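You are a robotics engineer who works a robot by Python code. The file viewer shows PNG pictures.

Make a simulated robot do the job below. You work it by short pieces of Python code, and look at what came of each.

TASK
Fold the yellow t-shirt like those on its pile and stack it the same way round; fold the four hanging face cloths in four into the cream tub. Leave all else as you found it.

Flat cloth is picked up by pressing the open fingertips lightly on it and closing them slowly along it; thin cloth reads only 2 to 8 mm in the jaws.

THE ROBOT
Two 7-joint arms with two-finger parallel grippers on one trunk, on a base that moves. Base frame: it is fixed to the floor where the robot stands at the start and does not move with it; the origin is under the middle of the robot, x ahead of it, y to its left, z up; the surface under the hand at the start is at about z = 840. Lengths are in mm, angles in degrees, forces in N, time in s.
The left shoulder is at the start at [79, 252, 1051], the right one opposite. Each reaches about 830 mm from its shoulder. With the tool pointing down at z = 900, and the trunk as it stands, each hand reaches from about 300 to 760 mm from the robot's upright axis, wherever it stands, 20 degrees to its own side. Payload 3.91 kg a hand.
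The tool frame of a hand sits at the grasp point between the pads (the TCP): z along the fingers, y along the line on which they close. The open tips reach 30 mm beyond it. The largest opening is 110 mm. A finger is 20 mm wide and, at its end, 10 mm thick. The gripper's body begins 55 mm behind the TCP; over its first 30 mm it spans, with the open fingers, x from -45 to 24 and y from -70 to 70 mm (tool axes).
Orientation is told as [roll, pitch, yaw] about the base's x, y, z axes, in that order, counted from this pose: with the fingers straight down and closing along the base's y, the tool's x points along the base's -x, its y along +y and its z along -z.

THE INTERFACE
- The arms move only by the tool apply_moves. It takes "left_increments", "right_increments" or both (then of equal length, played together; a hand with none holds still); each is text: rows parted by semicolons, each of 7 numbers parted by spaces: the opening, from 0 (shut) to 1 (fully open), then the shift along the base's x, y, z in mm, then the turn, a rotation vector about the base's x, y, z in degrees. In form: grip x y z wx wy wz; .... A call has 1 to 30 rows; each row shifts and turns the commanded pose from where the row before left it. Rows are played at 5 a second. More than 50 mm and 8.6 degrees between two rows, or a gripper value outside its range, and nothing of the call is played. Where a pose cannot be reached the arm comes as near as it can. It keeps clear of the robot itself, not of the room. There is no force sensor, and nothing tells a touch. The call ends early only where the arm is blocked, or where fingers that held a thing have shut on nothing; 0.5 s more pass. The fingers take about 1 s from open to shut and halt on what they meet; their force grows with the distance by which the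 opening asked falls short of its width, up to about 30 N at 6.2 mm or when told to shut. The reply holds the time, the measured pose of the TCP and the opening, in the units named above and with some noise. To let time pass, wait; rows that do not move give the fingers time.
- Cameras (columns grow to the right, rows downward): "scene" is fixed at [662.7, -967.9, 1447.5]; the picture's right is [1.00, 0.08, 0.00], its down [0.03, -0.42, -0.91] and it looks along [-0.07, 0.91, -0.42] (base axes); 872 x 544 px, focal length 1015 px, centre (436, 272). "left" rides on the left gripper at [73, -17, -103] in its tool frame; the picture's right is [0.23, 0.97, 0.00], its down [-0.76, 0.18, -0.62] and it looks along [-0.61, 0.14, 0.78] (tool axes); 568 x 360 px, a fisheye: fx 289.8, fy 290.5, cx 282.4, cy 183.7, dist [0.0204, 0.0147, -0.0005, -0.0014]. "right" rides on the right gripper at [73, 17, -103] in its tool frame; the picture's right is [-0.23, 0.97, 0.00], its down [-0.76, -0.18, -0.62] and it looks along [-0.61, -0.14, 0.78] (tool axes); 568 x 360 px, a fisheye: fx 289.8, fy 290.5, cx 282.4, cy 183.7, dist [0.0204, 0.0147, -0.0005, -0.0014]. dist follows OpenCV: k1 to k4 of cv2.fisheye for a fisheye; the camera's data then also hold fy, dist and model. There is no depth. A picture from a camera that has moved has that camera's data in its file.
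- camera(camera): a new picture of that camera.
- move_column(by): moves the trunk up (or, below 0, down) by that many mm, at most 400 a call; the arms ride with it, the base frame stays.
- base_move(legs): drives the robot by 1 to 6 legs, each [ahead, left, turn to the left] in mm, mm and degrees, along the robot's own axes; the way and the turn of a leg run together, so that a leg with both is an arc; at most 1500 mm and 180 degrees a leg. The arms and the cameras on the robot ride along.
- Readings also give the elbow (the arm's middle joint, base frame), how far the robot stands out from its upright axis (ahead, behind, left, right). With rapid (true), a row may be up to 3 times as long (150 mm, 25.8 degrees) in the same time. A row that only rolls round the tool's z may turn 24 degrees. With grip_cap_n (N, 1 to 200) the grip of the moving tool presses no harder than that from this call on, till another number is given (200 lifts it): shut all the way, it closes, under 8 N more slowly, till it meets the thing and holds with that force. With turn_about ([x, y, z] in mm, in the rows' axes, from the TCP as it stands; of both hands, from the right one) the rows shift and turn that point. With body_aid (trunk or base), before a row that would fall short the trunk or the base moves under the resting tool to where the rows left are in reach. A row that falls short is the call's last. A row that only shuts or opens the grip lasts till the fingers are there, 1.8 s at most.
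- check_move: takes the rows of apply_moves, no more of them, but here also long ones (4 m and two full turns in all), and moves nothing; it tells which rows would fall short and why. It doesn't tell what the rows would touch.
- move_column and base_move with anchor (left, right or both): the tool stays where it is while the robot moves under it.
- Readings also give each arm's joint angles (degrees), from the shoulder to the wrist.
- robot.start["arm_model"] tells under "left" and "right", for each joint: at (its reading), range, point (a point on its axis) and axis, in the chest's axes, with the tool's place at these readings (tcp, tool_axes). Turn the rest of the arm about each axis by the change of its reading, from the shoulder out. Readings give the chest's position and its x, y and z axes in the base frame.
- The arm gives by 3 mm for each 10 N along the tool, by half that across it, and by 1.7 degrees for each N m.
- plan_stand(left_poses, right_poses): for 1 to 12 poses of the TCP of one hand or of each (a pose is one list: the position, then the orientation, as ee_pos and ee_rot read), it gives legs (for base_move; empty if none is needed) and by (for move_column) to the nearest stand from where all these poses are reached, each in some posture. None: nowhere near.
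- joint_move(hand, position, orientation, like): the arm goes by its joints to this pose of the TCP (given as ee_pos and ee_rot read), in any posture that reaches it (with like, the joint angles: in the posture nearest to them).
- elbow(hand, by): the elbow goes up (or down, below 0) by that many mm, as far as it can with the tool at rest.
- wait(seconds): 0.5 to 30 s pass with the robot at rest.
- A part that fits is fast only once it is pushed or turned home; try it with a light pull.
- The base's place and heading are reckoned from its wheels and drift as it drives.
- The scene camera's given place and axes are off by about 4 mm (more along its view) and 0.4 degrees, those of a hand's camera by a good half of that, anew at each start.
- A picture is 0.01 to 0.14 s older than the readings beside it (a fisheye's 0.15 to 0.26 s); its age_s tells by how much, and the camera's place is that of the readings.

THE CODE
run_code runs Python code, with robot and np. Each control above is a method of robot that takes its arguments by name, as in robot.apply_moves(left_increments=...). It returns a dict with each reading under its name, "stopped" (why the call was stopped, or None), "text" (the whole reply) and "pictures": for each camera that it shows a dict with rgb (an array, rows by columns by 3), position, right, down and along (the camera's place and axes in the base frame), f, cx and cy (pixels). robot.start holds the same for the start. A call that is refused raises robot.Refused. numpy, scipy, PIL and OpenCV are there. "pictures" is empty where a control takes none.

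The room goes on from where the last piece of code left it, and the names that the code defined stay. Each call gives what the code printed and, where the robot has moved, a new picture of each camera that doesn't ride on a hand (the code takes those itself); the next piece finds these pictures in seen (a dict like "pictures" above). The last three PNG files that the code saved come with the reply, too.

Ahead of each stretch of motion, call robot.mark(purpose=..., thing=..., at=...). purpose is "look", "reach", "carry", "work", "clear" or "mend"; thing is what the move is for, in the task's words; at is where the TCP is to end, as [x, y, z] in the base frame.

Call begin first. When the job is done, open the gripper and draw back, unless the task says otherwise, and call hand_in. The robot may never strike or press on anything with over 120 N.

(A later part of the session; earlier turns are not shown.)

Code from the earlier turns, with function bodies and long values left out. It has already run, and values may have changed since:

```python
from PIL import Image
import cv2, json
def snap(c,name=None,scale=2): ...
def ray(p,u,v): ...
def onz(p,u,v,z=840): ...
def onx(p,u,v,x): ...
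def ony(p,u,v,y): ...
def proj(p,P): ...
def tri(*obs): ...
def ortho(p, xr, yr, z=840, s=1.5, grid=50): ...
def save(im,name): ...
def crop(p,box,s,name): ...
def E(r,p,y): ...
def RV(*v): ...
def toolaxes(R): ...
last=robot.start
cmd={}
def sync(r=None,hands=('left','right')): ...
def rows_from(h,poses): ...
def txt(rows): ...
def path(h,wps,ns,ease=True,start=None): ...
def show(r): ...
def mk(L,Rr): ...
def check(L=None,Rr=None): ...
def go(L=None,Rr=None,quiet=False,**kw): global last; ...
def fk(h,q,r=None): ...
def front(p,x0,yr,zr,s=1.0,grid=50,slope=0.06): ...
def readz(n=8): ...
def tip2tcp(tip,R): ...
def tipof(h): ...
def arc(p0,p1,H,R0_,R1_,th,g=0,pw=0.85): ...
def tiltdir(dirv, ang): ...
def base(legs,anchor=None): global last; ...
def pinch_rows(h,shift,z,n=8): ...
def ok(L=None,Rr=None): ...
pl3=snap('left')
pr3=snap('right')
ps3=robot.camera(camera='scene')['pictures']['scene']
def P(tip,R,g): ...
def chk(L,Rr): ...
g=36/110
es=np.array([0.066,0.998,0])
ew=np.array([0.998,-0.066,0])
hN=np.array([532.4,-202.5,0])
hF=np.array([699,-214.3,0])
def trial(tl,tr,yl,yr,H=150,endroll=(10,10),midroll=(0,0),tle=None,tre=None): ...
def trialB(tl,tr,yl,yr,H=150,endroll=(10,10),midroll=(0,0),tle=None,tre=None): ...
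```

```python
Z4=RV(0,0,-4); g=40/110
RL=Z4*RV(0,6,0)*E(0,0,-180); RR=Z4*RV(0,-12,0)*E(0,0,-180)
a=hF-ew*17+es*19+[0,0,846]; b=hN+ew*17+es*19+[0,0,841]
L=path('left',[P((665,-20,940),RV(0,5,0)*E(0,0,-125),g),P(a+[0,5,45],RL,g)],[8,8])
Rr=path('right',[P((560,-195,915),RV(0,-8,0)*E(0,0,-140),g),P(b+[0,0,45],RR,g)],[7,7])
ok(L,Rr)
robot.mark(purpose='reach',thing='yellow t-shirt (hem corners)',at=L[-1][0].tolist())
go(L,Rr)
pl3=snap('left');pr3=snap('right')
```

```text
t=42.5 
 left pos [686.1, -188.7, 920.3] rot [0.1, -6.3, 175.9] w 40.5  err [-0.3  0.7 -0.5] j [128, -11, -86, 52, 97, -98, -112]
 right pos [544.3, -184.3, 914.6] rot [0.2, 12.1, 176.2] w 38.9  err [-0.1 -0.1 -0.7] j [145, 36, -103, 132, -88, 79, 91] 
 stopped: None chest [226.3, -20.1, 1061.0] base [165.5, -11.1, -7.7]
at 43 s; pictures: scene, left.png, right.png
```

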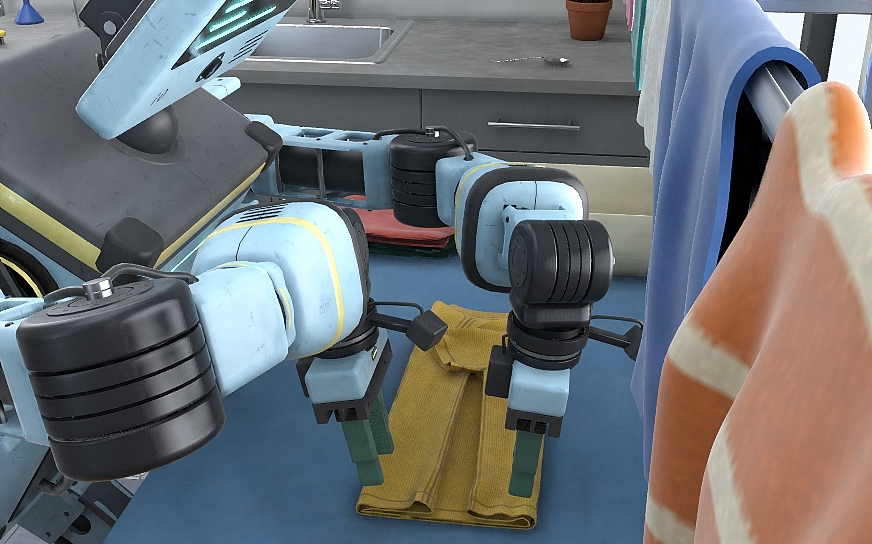

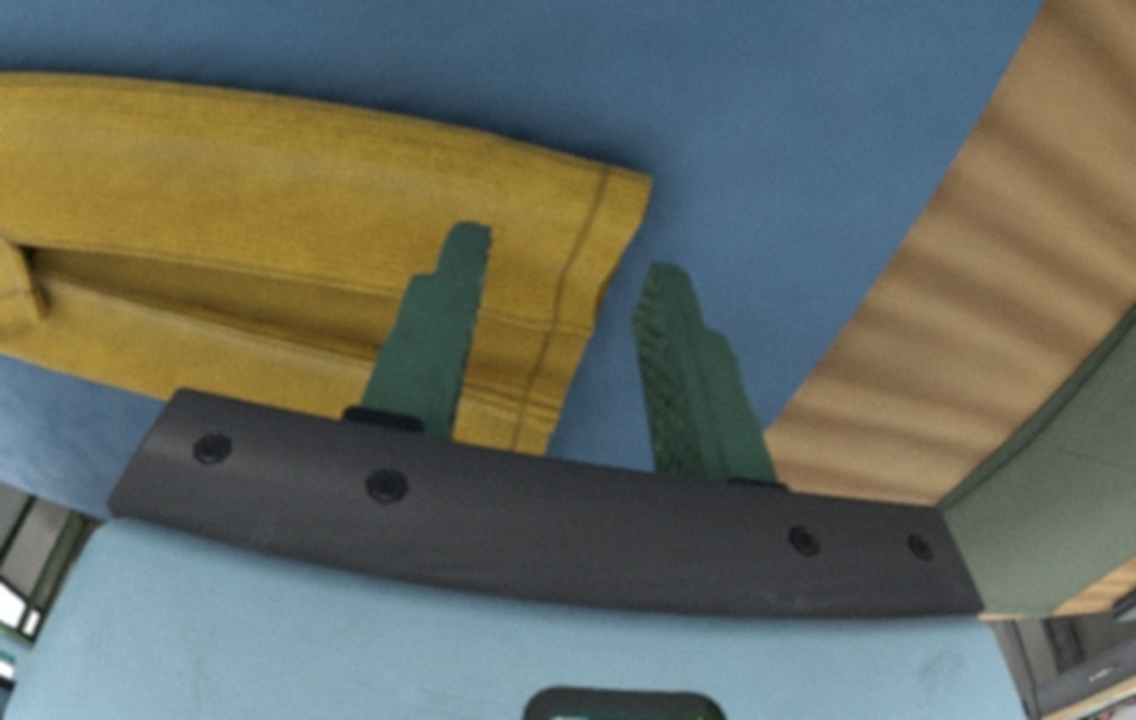

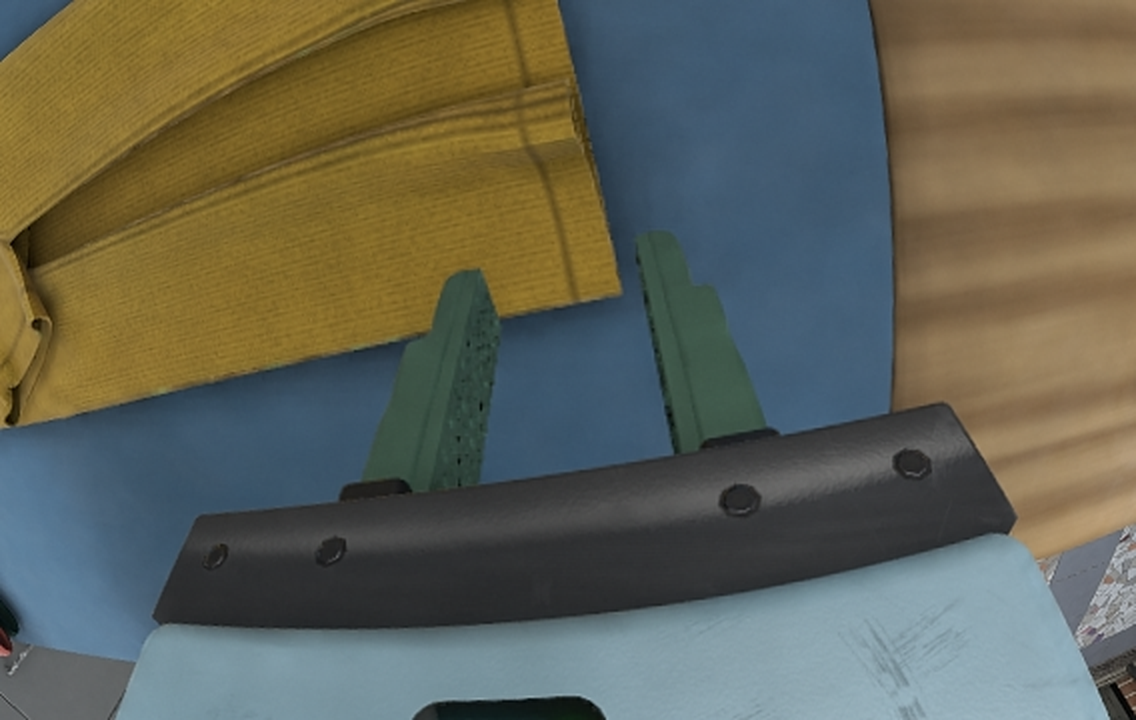

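```python
for h,p in (('left',pl3),('right',pr3)):
    pos=np.array(last[h+'_ee_pos']); A=toolaxes(E(*last[h+'_ee_rot'])); w=last[h+'_gripper_width']
    pts=[pos+A@np.array([x,y,30]) for x in (10,-10) for y in (-w/2,w/2)]
    uv=proj(p,np.array(pts)); print(h,(uv*2).round().tolist())
    im=Image.fromarray(p['rgb']).crop((200,80,380,200)).resize((1080,720),Image.BICUBIC); a_=np.array(im)
    for u,v in uv: cv2.circle(a_,(int((u-200+.5)*6),int((v-80+.5)*6)),4,(255,0,0),-1)
    save(a_,h+'.png')
print(onz(pl3,326,89,850),onz(pl3,273,227,848),onz(pr3,310.5,147,845),onz(pr3,279,0,843))
```

```text
left [[495.0, 224.0], [650.0, 257.0], [483.0, 291.0], [628.0, 319.0]]
right [[481.0, 261.0], [631.0, 229.0], [503.0, 323.0], [643.0, 296.0]]
[ 695.4 -212.9  850. ] [ 547.8 -199.5  848. ] [ 527.9 -196.2  845. ] [ 625.  -203.5  843. ]
at 43 s; pictures: left.png, right.png
```

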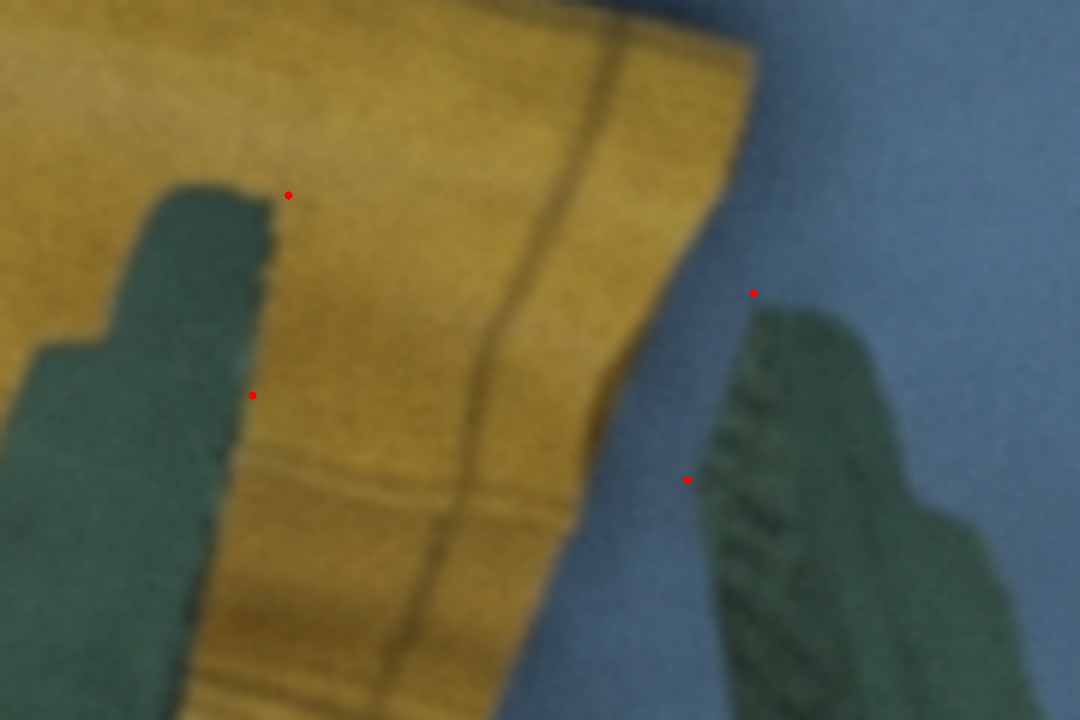

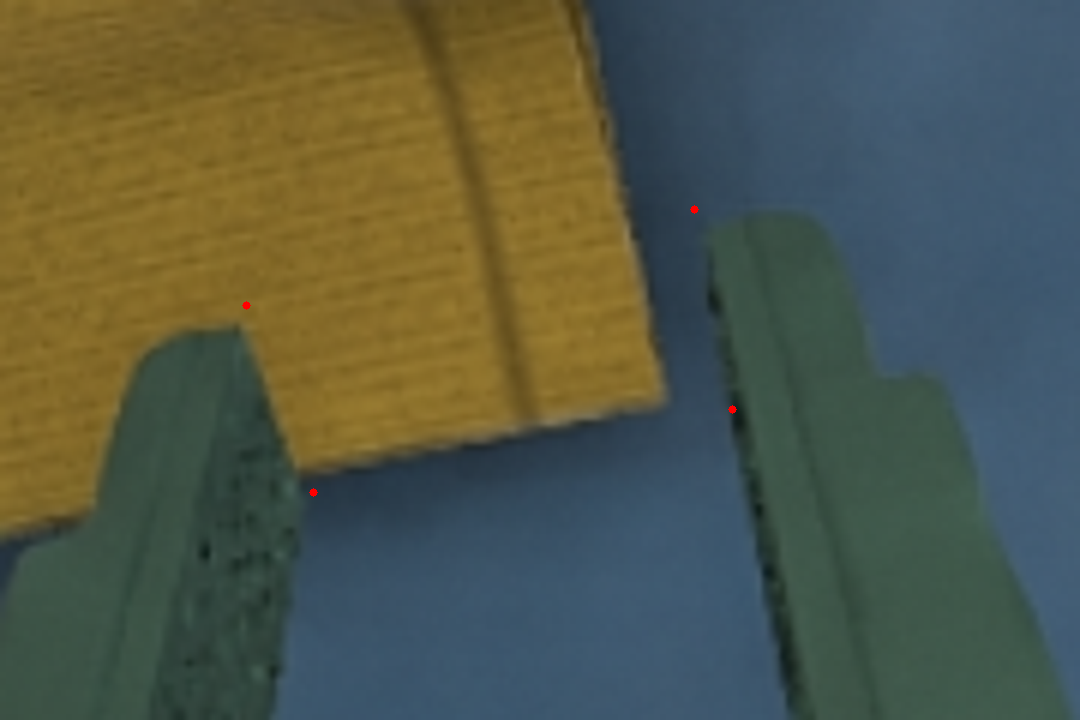

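```python
L=path('left',[P((679.4,-192.5,845.5),RL,g)],[4])
Rr=path('right',[P((546.3,-178,839.5),RR,g)],[4])
ok(L,Rr); go(L,Rr)
pl3=snap('left');pr3=snap('right')
```

```text
t=43.8 
 left pos [682.6, -192.3, 878.7] rot [-0.1, -5.9, 176.1] w 40.5  err [0.1 0.4 3.4] j [124, -11, -89, 54, 96, -94, -111]
 right pos [540.9, -177.7, 872.3] rot [-0.2, 12.4, 176.0] w 38.5  err [ 0.8 -0.1  3.5] j [141, 34, -107, 134, -96, 76, 96] 
 stopped: None chest [225.6, -20.4, 1061.2] base [165.6, -11.2, -7.7]
at 44 s; pictures: scene, left.png, right.png
```

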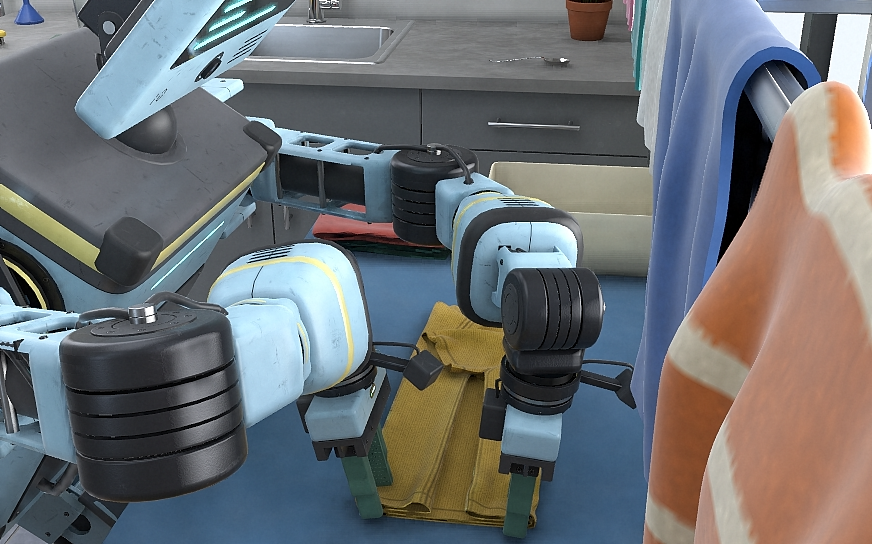

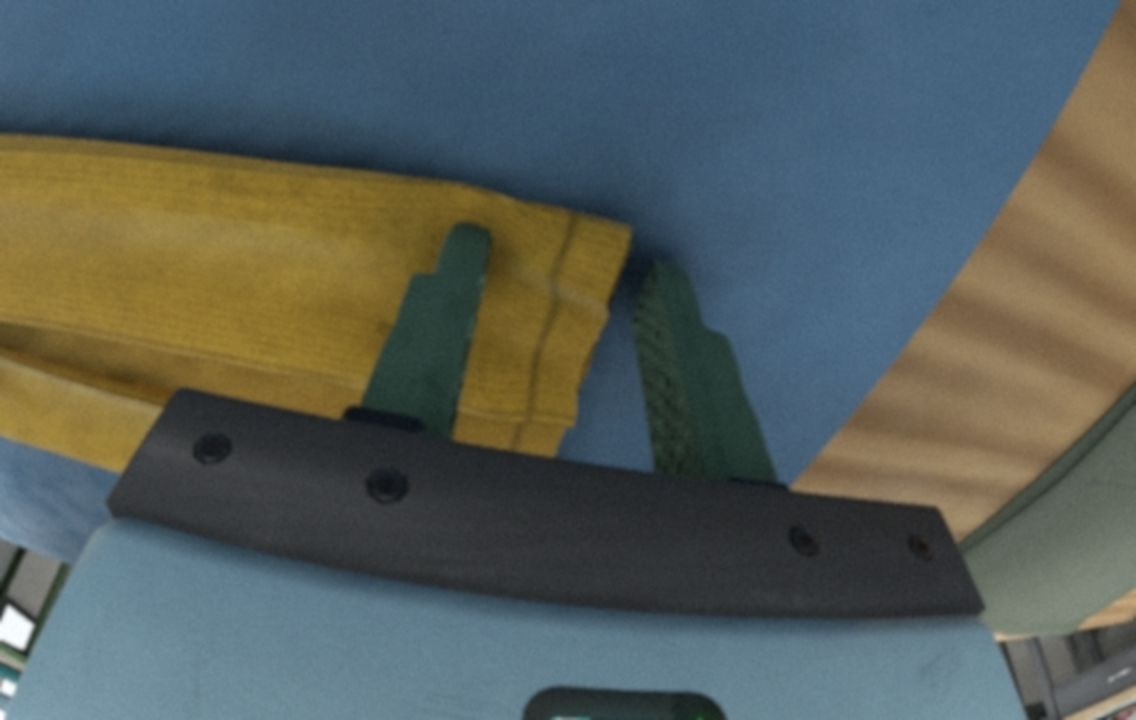

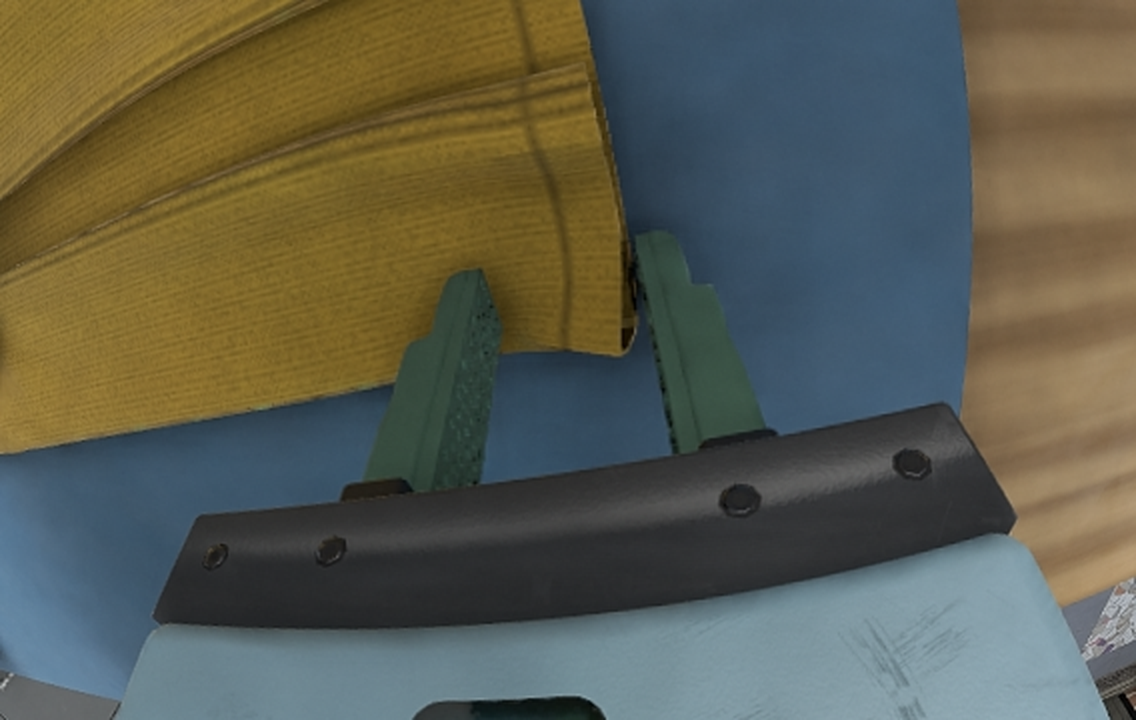

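```python
robot.mark(purpose='work',thing='yellow t-shirt (pinch the hem)',at=(cmd['left'][0]+es*16).tolist())
go(pinch_rows('left',es*16,876.2,n=9),pinch_rows('right',es*16,869.8,n=9))
pl3=snap('left');pr3=snap('right'); ps3=robot.camera(camera='scene')['pictures']['scene']
crop(ps3,(330,430,570,544),6,'c.png')
```

```text
t=51.2 
 left pos [683.2, -177.6, 878.9] rot [0.4, -6.0, 175.7] w 5.3  err [-0.4 -0.8  2.7] j [124, -8, -89, 58, 96, -94, -110]
 right pos [540.9, -162.3, 872.4] rot [-0.2, 12.2, 175.9] w 5.5  err [-0.2 -0.7  2.6] j [141, 31, -106, 132, -96, 76, 97] 
 stopped: None chest [225.6, -20.4, 1061.0] base [165.5, -11.1, -7.7]
at 51 s; pictures: scene, left.png, right.png, c.png
```

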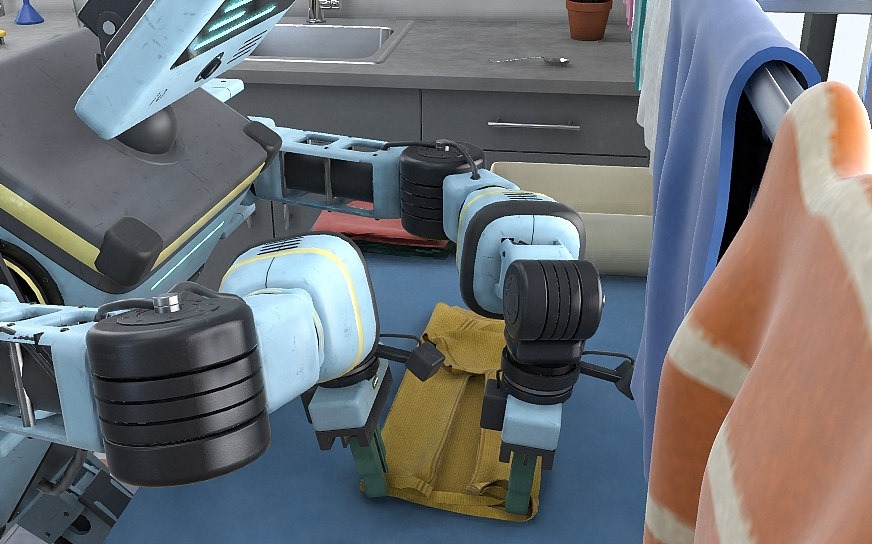

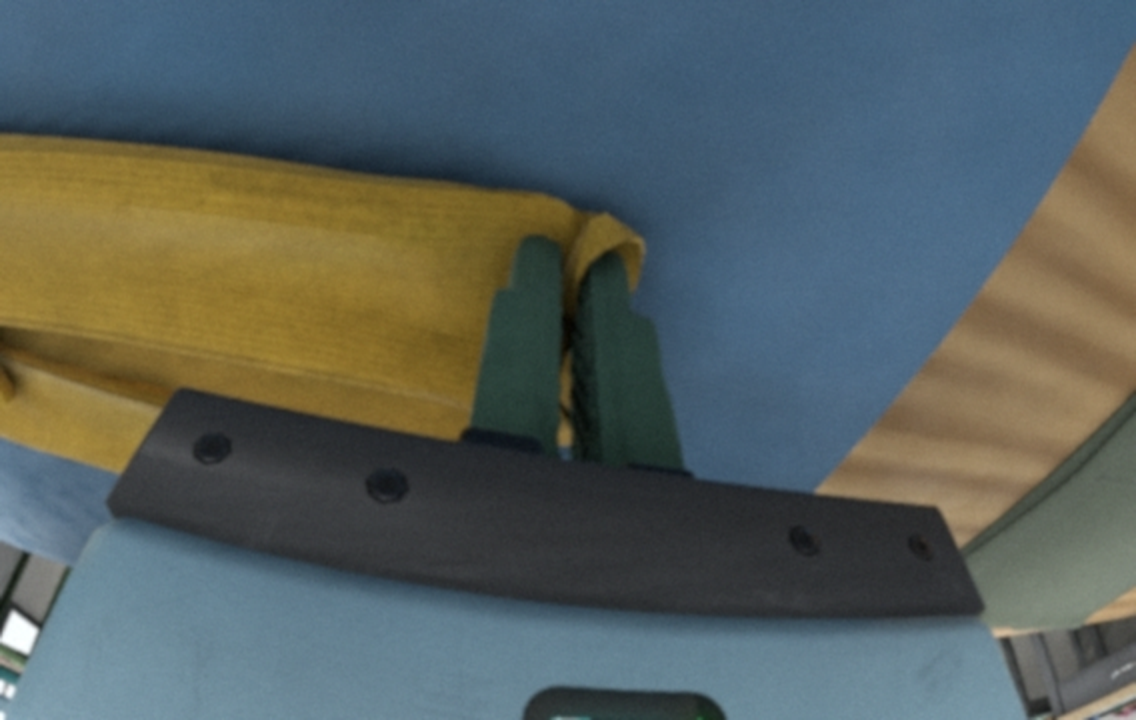

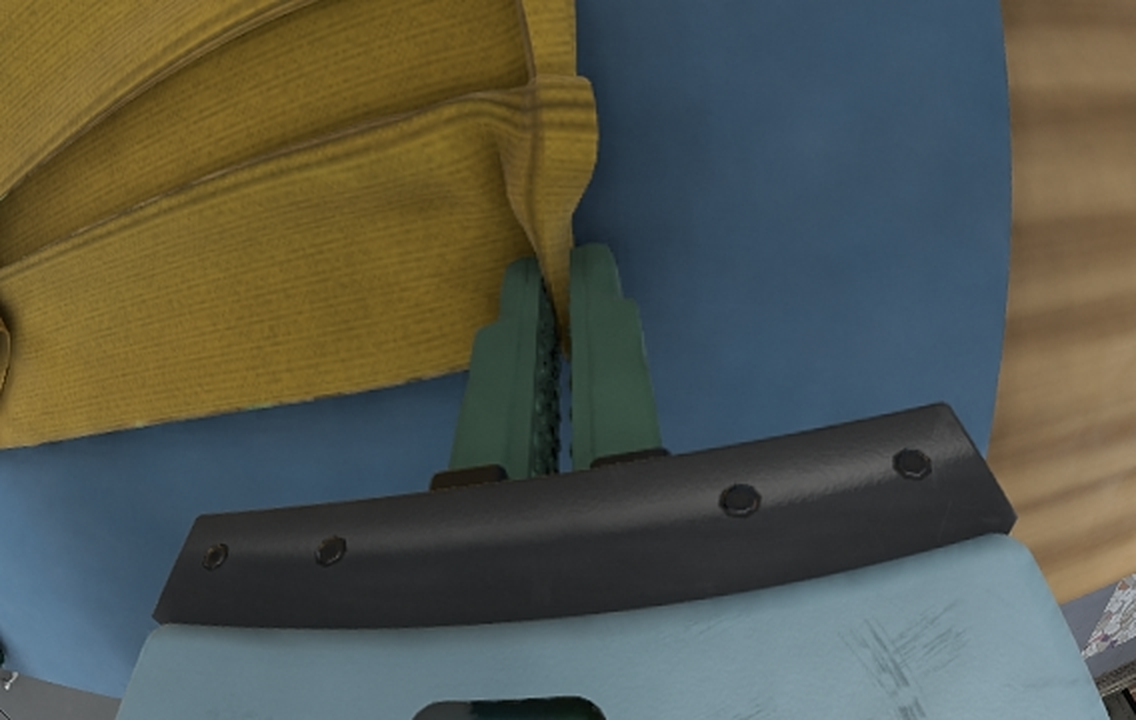

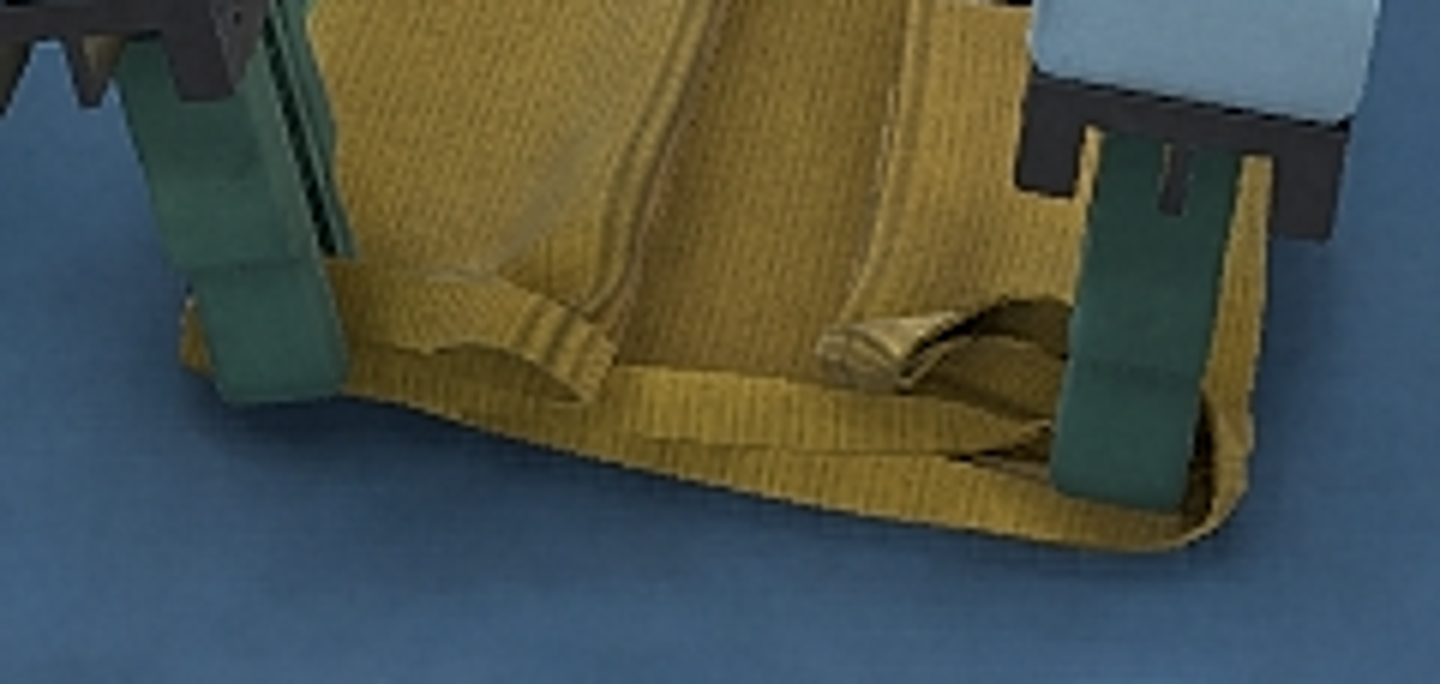

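```python
l0=tipof('left'); l0[2]=849; r0=tipof('right'); r0[2]=843
l1=l0+es*362+[3,0,28]; r1=r0+es*360+[6,0,28]
RL1=Z4*RV(-20,0,0)*RV(0,3,0)*E(0,0,-180); RR1=Z4*RV(-8,0,0)*RV(0,-12,0)*E(0,0,-180)
th=np.linspace(0,1,25)[1:]
AL=arc(l0,l1,145,cmd['left'][1],RL1,th); AR=arc(r0,r1,145,cmd['right'][1],RR1,th)
for p,R,_ in AR[:14:2]: print((p-190*toolaxes(R)[:,2]).round(),end=' ')
print(chk(AL[:12],AR[:12]))
print(chk(AL[:11],AR[:11]))
```

```text
[ 502. -157. 1084.] [ 503. -142. 1123.] [ 505. -113. 1157.] [ 509.  -74. 1183.] [ 512.  -29. 1203.] [ 516.   17. 1214.] [ 519.   54. 1217.] every row is in reach
every row is in reach
at 51 s; pictures: scene
```

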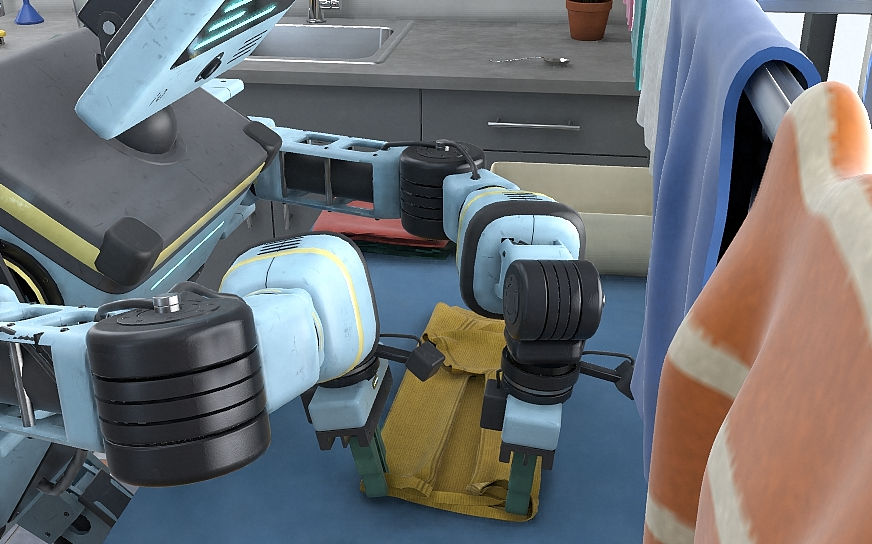

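```python
robot.mark(purpose='work',thing='yellow t-shirt (fold in half)',at=AL[-1][0].tolist())
go(AL[:12],AR[:12])
pl3=snap('left');pr3=snap('right')
```

```text
t=54.1 
 left pos [696.6, 9.4, 1037.4] rot [9.9, -4.5, 175.6] w 4.2  err [-0.   0.3 -0.1] j [133, 26, -75, 87, 107, -102, -110]
 right pos [556.1, 19.8, 1030.6] rot [4.0, 12.2, 177.0] w 5.5  err [-0.1 -0.3 -0.7] j [153, -2, -88, 98, -72, 92, 95] 
 stopped: None chest [226.3, -20.3, 1061.1] base [165.5, -11.1, -7.7]
at 55 s; pictures: scene, left.png, right.png
```

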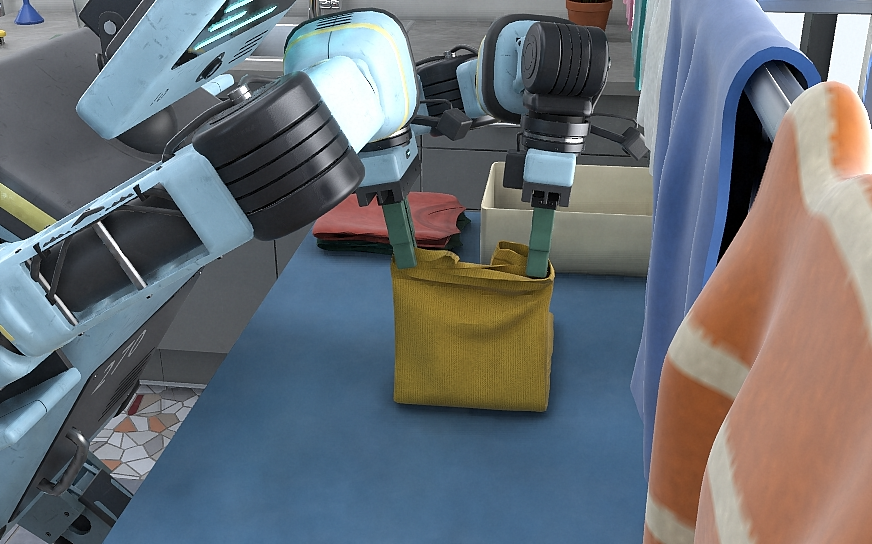

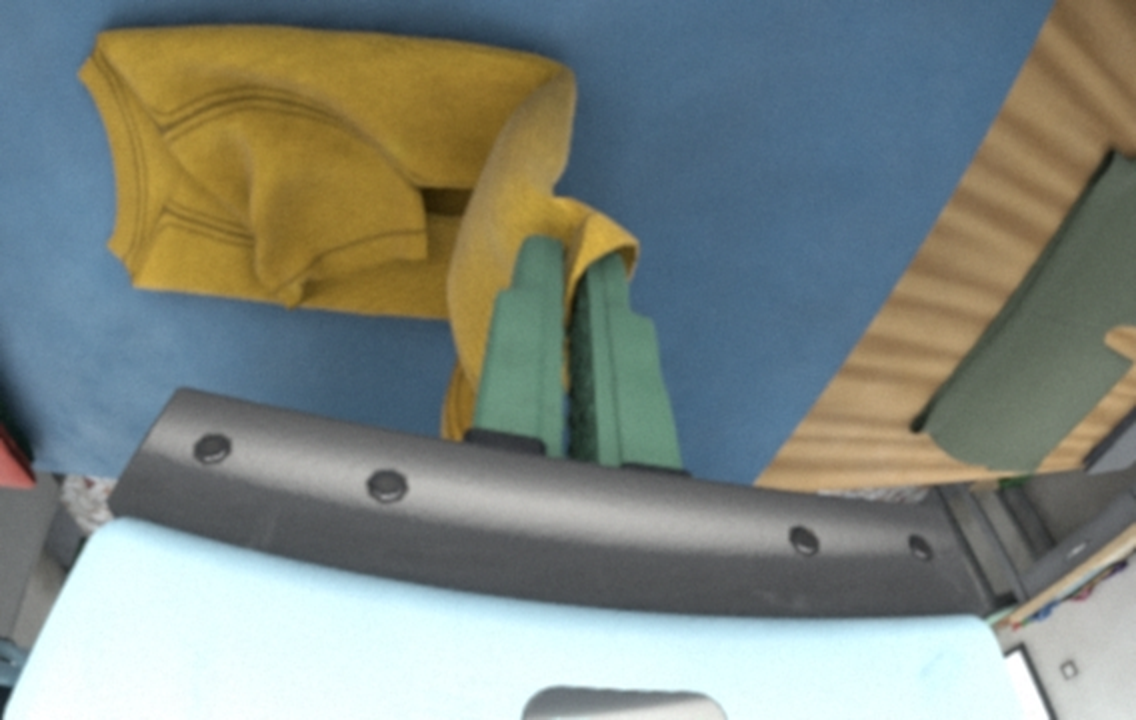

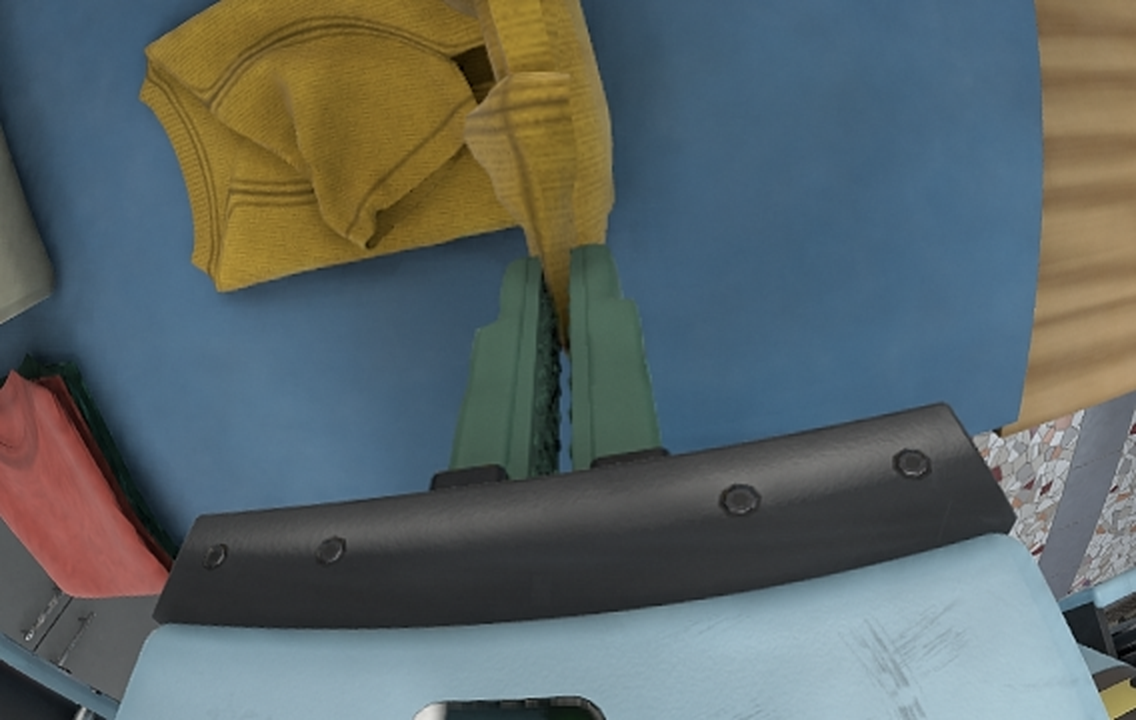

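```python
def wleg(dx,dy,dh=0):
    h=np.radians(last['robot x, y, heading'][2]+dh/2)
    return [float(dx*np.cos(h)+dy*np.sin(h)),float(-dx*np.sin(h)+dy*np.cos(h)),float(dh)]
before={h:cmd[h][0].copy() for h in cmd}
ps_a=robot.camera(camera='scene')['pictures']['scene']
r=base([wleg(-20,170)],'both')
pl4=snap('left');pr4=snap('right')
print(chk(AL[12:],AR[12:]))
print('before',onz(pl3,50,17,854),onz(pr3,111,146,847)); 
```

```text
t=61.1 
 left pos [698.8, 8.9, 1038.0] rot [9.9, -4.5, 175.8] w 4.2  err [ 2.2 -0.2  0.5] j [136, -5, -77, 51, 102, -101, -116]
 right pos [558.3, 19.1, 1031.1] rot [4.0, 12.1, 177.0] w 5.5  err [ 2.1 -1.  -0.2] j [151, 27, -89, 115, -74, 94, 84] 
 stopped: None chest [208.5, 147.2, 1060.9] base [149.8, 154.6, -7.9]
every row is in reach
before [725.4 211.7 854. ] [574.2 225.9 847. ]
at 62 s; pictures: scene, left.png, right.png
```

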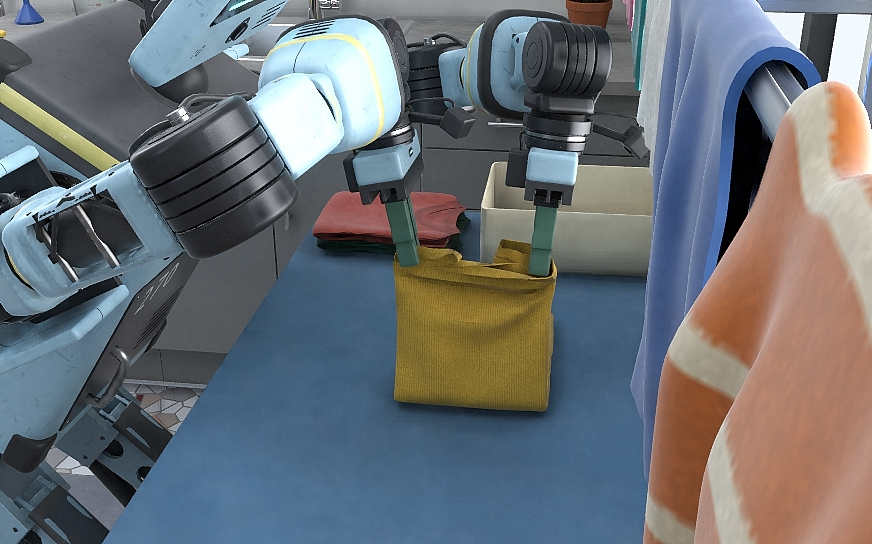

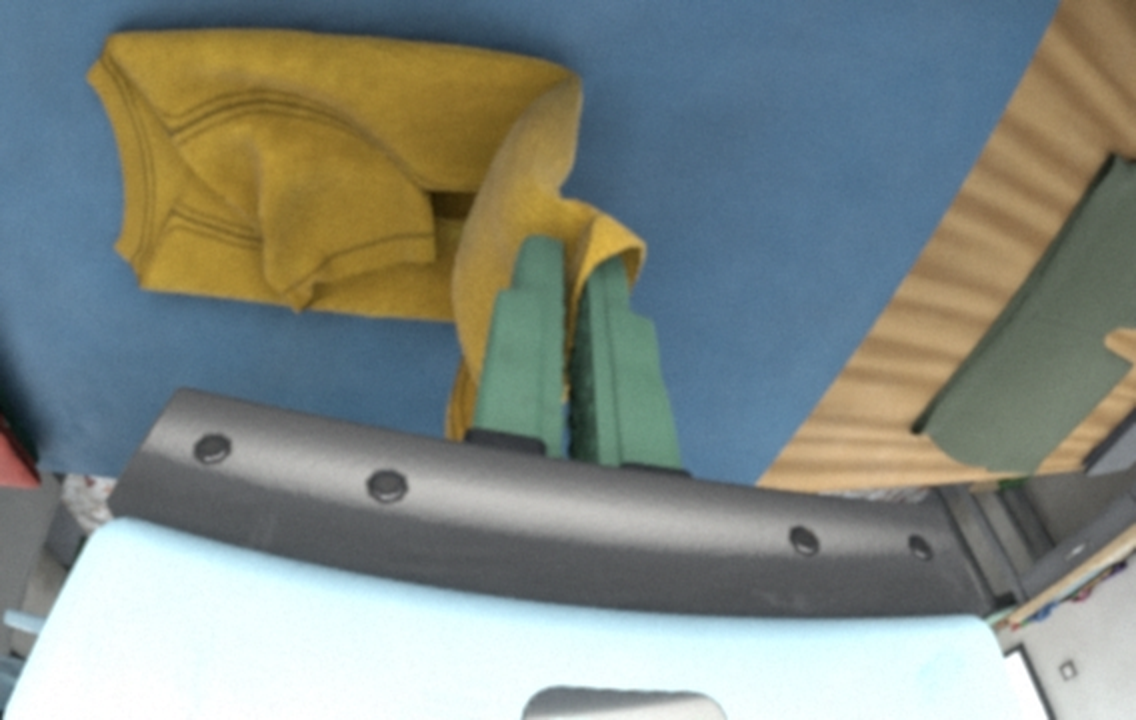

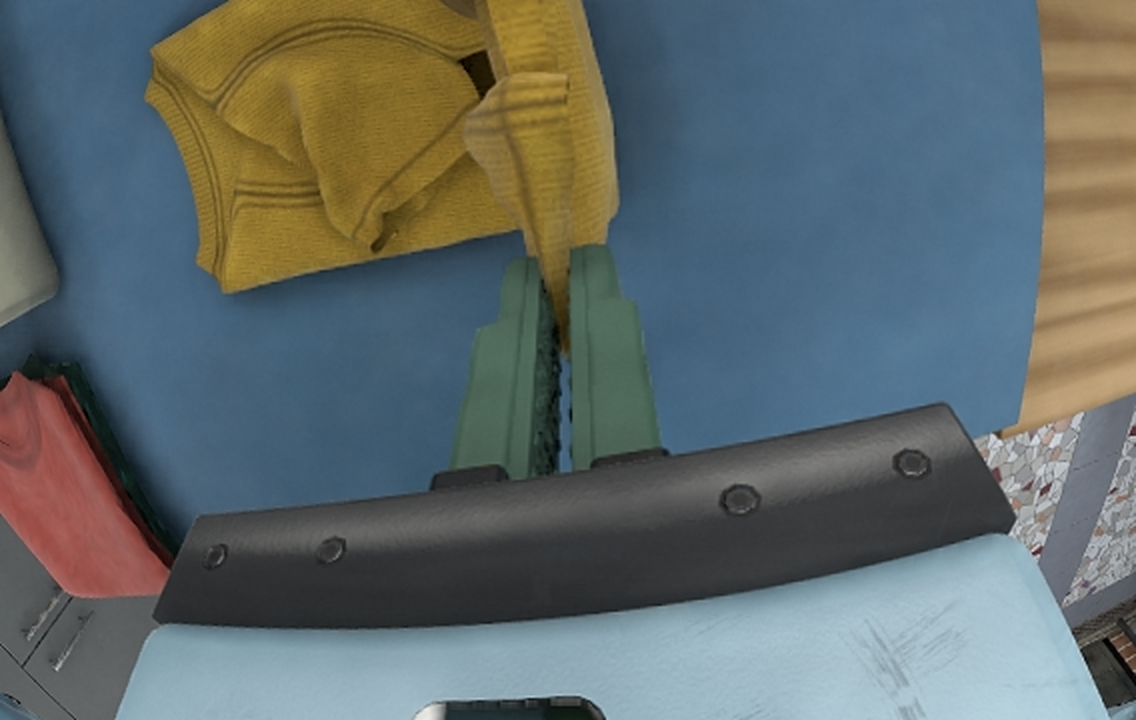

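```python
fs=onz(pl4,54,18,854); ns=onz(pr4,113,147,847); print(fs,ns, onz(pr4,75,26,850), onz(pl4,71,143,852))
tl=tipof('left'); tr=tipof('right')
l1n=np.array([fs[0]-20,fs[1]+7-37,849+27]); r1n=np.array([ns[0]-2,ns[1]+2-37,843+27])
print(l1,l1n,r1,r1n)
def shifted(A,d):
    n=len(A); return [(p+d*(i+1)/n,R,g_) for i,(p,R,g_) in enumerate(A)]
BL=shifted(AL[12:],l1n-l1); BR=shifted(AR[12:],r1n-r1)
ok(BL,BR); go(BL,BR)
pl4=snap('left');pr4=snap('right')
```

```text
[725.2 208.  854. ] [573.7 223.3 847. ] [722.9 207.6 850. ] [572.6 225.7 852. ]
[707.3 184.7 877. ] [705.2 178.  876. ] [577.1 197.2 871. ] [571.7 188.3 870. ]
t=67.2 
 left pos [707.9, 188.1, 904.0] rot [19.9, -2.7, 174.9] w 4.4  err [ 0.4 -0.  -0.2] j [116, 34, -75, 93, 97, -85, -118]
 right pos [566.1, 193.1, 899.4] rot [8.3, 12.0, 177.8] w 5.5  err [0.4 0.3 0.3] j [142, -7, -100, 97, -84, 85, 97] 
 stopped: None chest [208.7, 147.5, 1060.7] base [149.8, 154.8, -7.9]
at 68 s; pictures: scene, left.png, right.png
```

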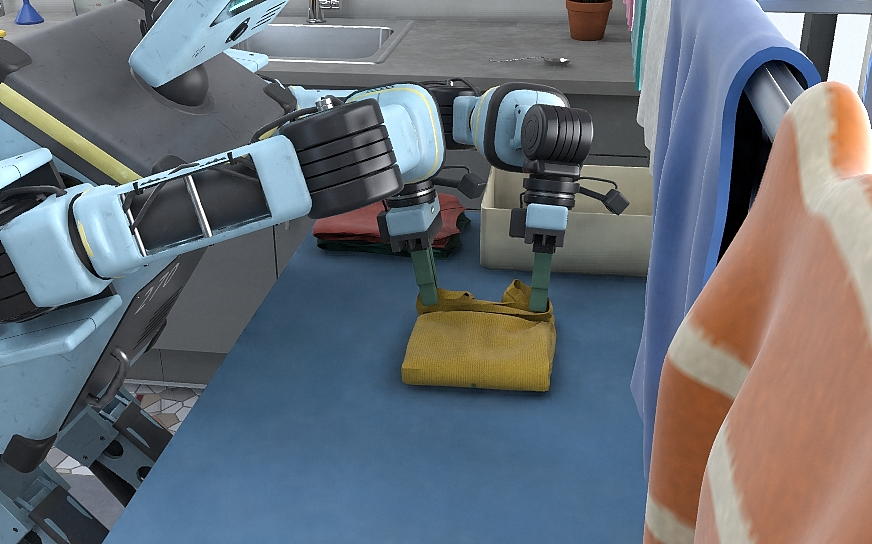

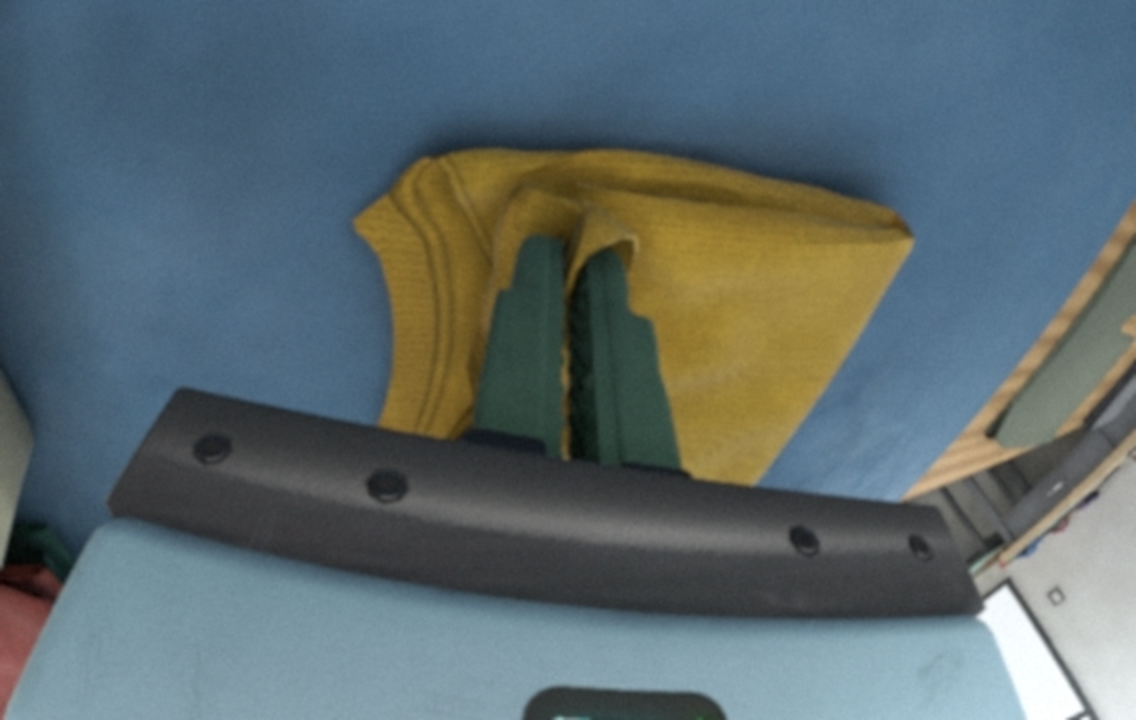

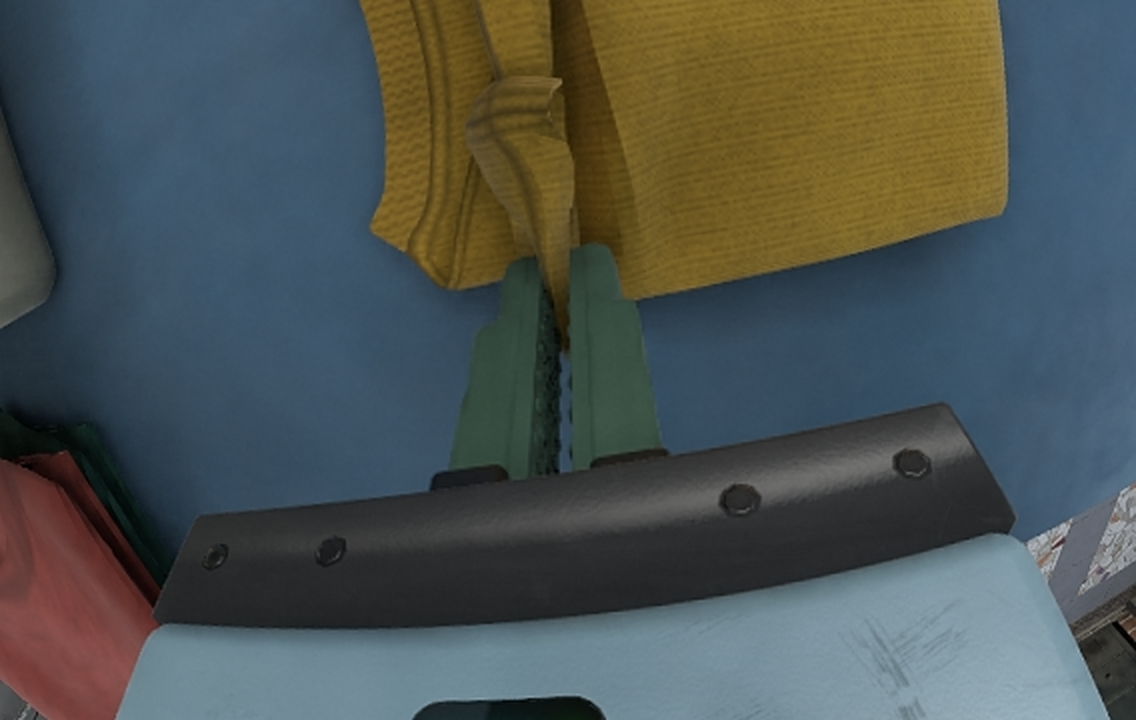

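```python
tl=tipof('left'); tr=tipof('right')
def RLr(a): return Z4*RV(a,0,0)*RV(0,3,0)*E(0,0,-180)
def RRr(a): return Z4*RV(a,0,0)*RV(0,-12,0)*E(0,0,-180)
L=path('left',[P(tl+16*es+[0,0,-2],RLr(-8),30/110),P(tl+54*es+[0,0,-6],RLr(2),None),P(tl+56*es+[0,0,45],RLr(4),None)],[3,4,2],ease=False)
Rr=path('right',[P(tr+16*es+[0,0,-2],RRr(0),30/110),P(tr+54*es+[0,0,-6],RRr(12),None),P(tr+56*es+[0,0,45],RRr(14),None)],[3,4,2],ease=False)
ok(L,Rr)
robot.mark(purpose='clear',thing='yellow t-shirt (smooth the hem and lift off)',at=L[-1][0].tolist())
go(L,Rr)
pl4=snap('left');pr4=snap('right'); ps4=robot.camera(camera='scene')['pictures']['scene']
crop(ps4,(380,260,580,410),6,'c.png')
```

```text
t=70.0 
 left pos [710.6, 233.1, 950.9] rot [-4.1, -3.1, 176.3] w 30.4  err [0.3 1.4 0. ] j [131, 29, -86, 88, 98, -103, -116]
 right pos [568.7, 238.3, 943.6] rot [-14.1, 11.4, 173.1] w 30.4  err [0.  0.7 0.1] j [140, -1, -92, 100, -88, 73, 101] 
 stopped: None chest [208.9, 147.7, 1060.1] base [149.7, 154.7, -7.9]
at 70 s; pictures: scene, left.png, right.png, c.png
```

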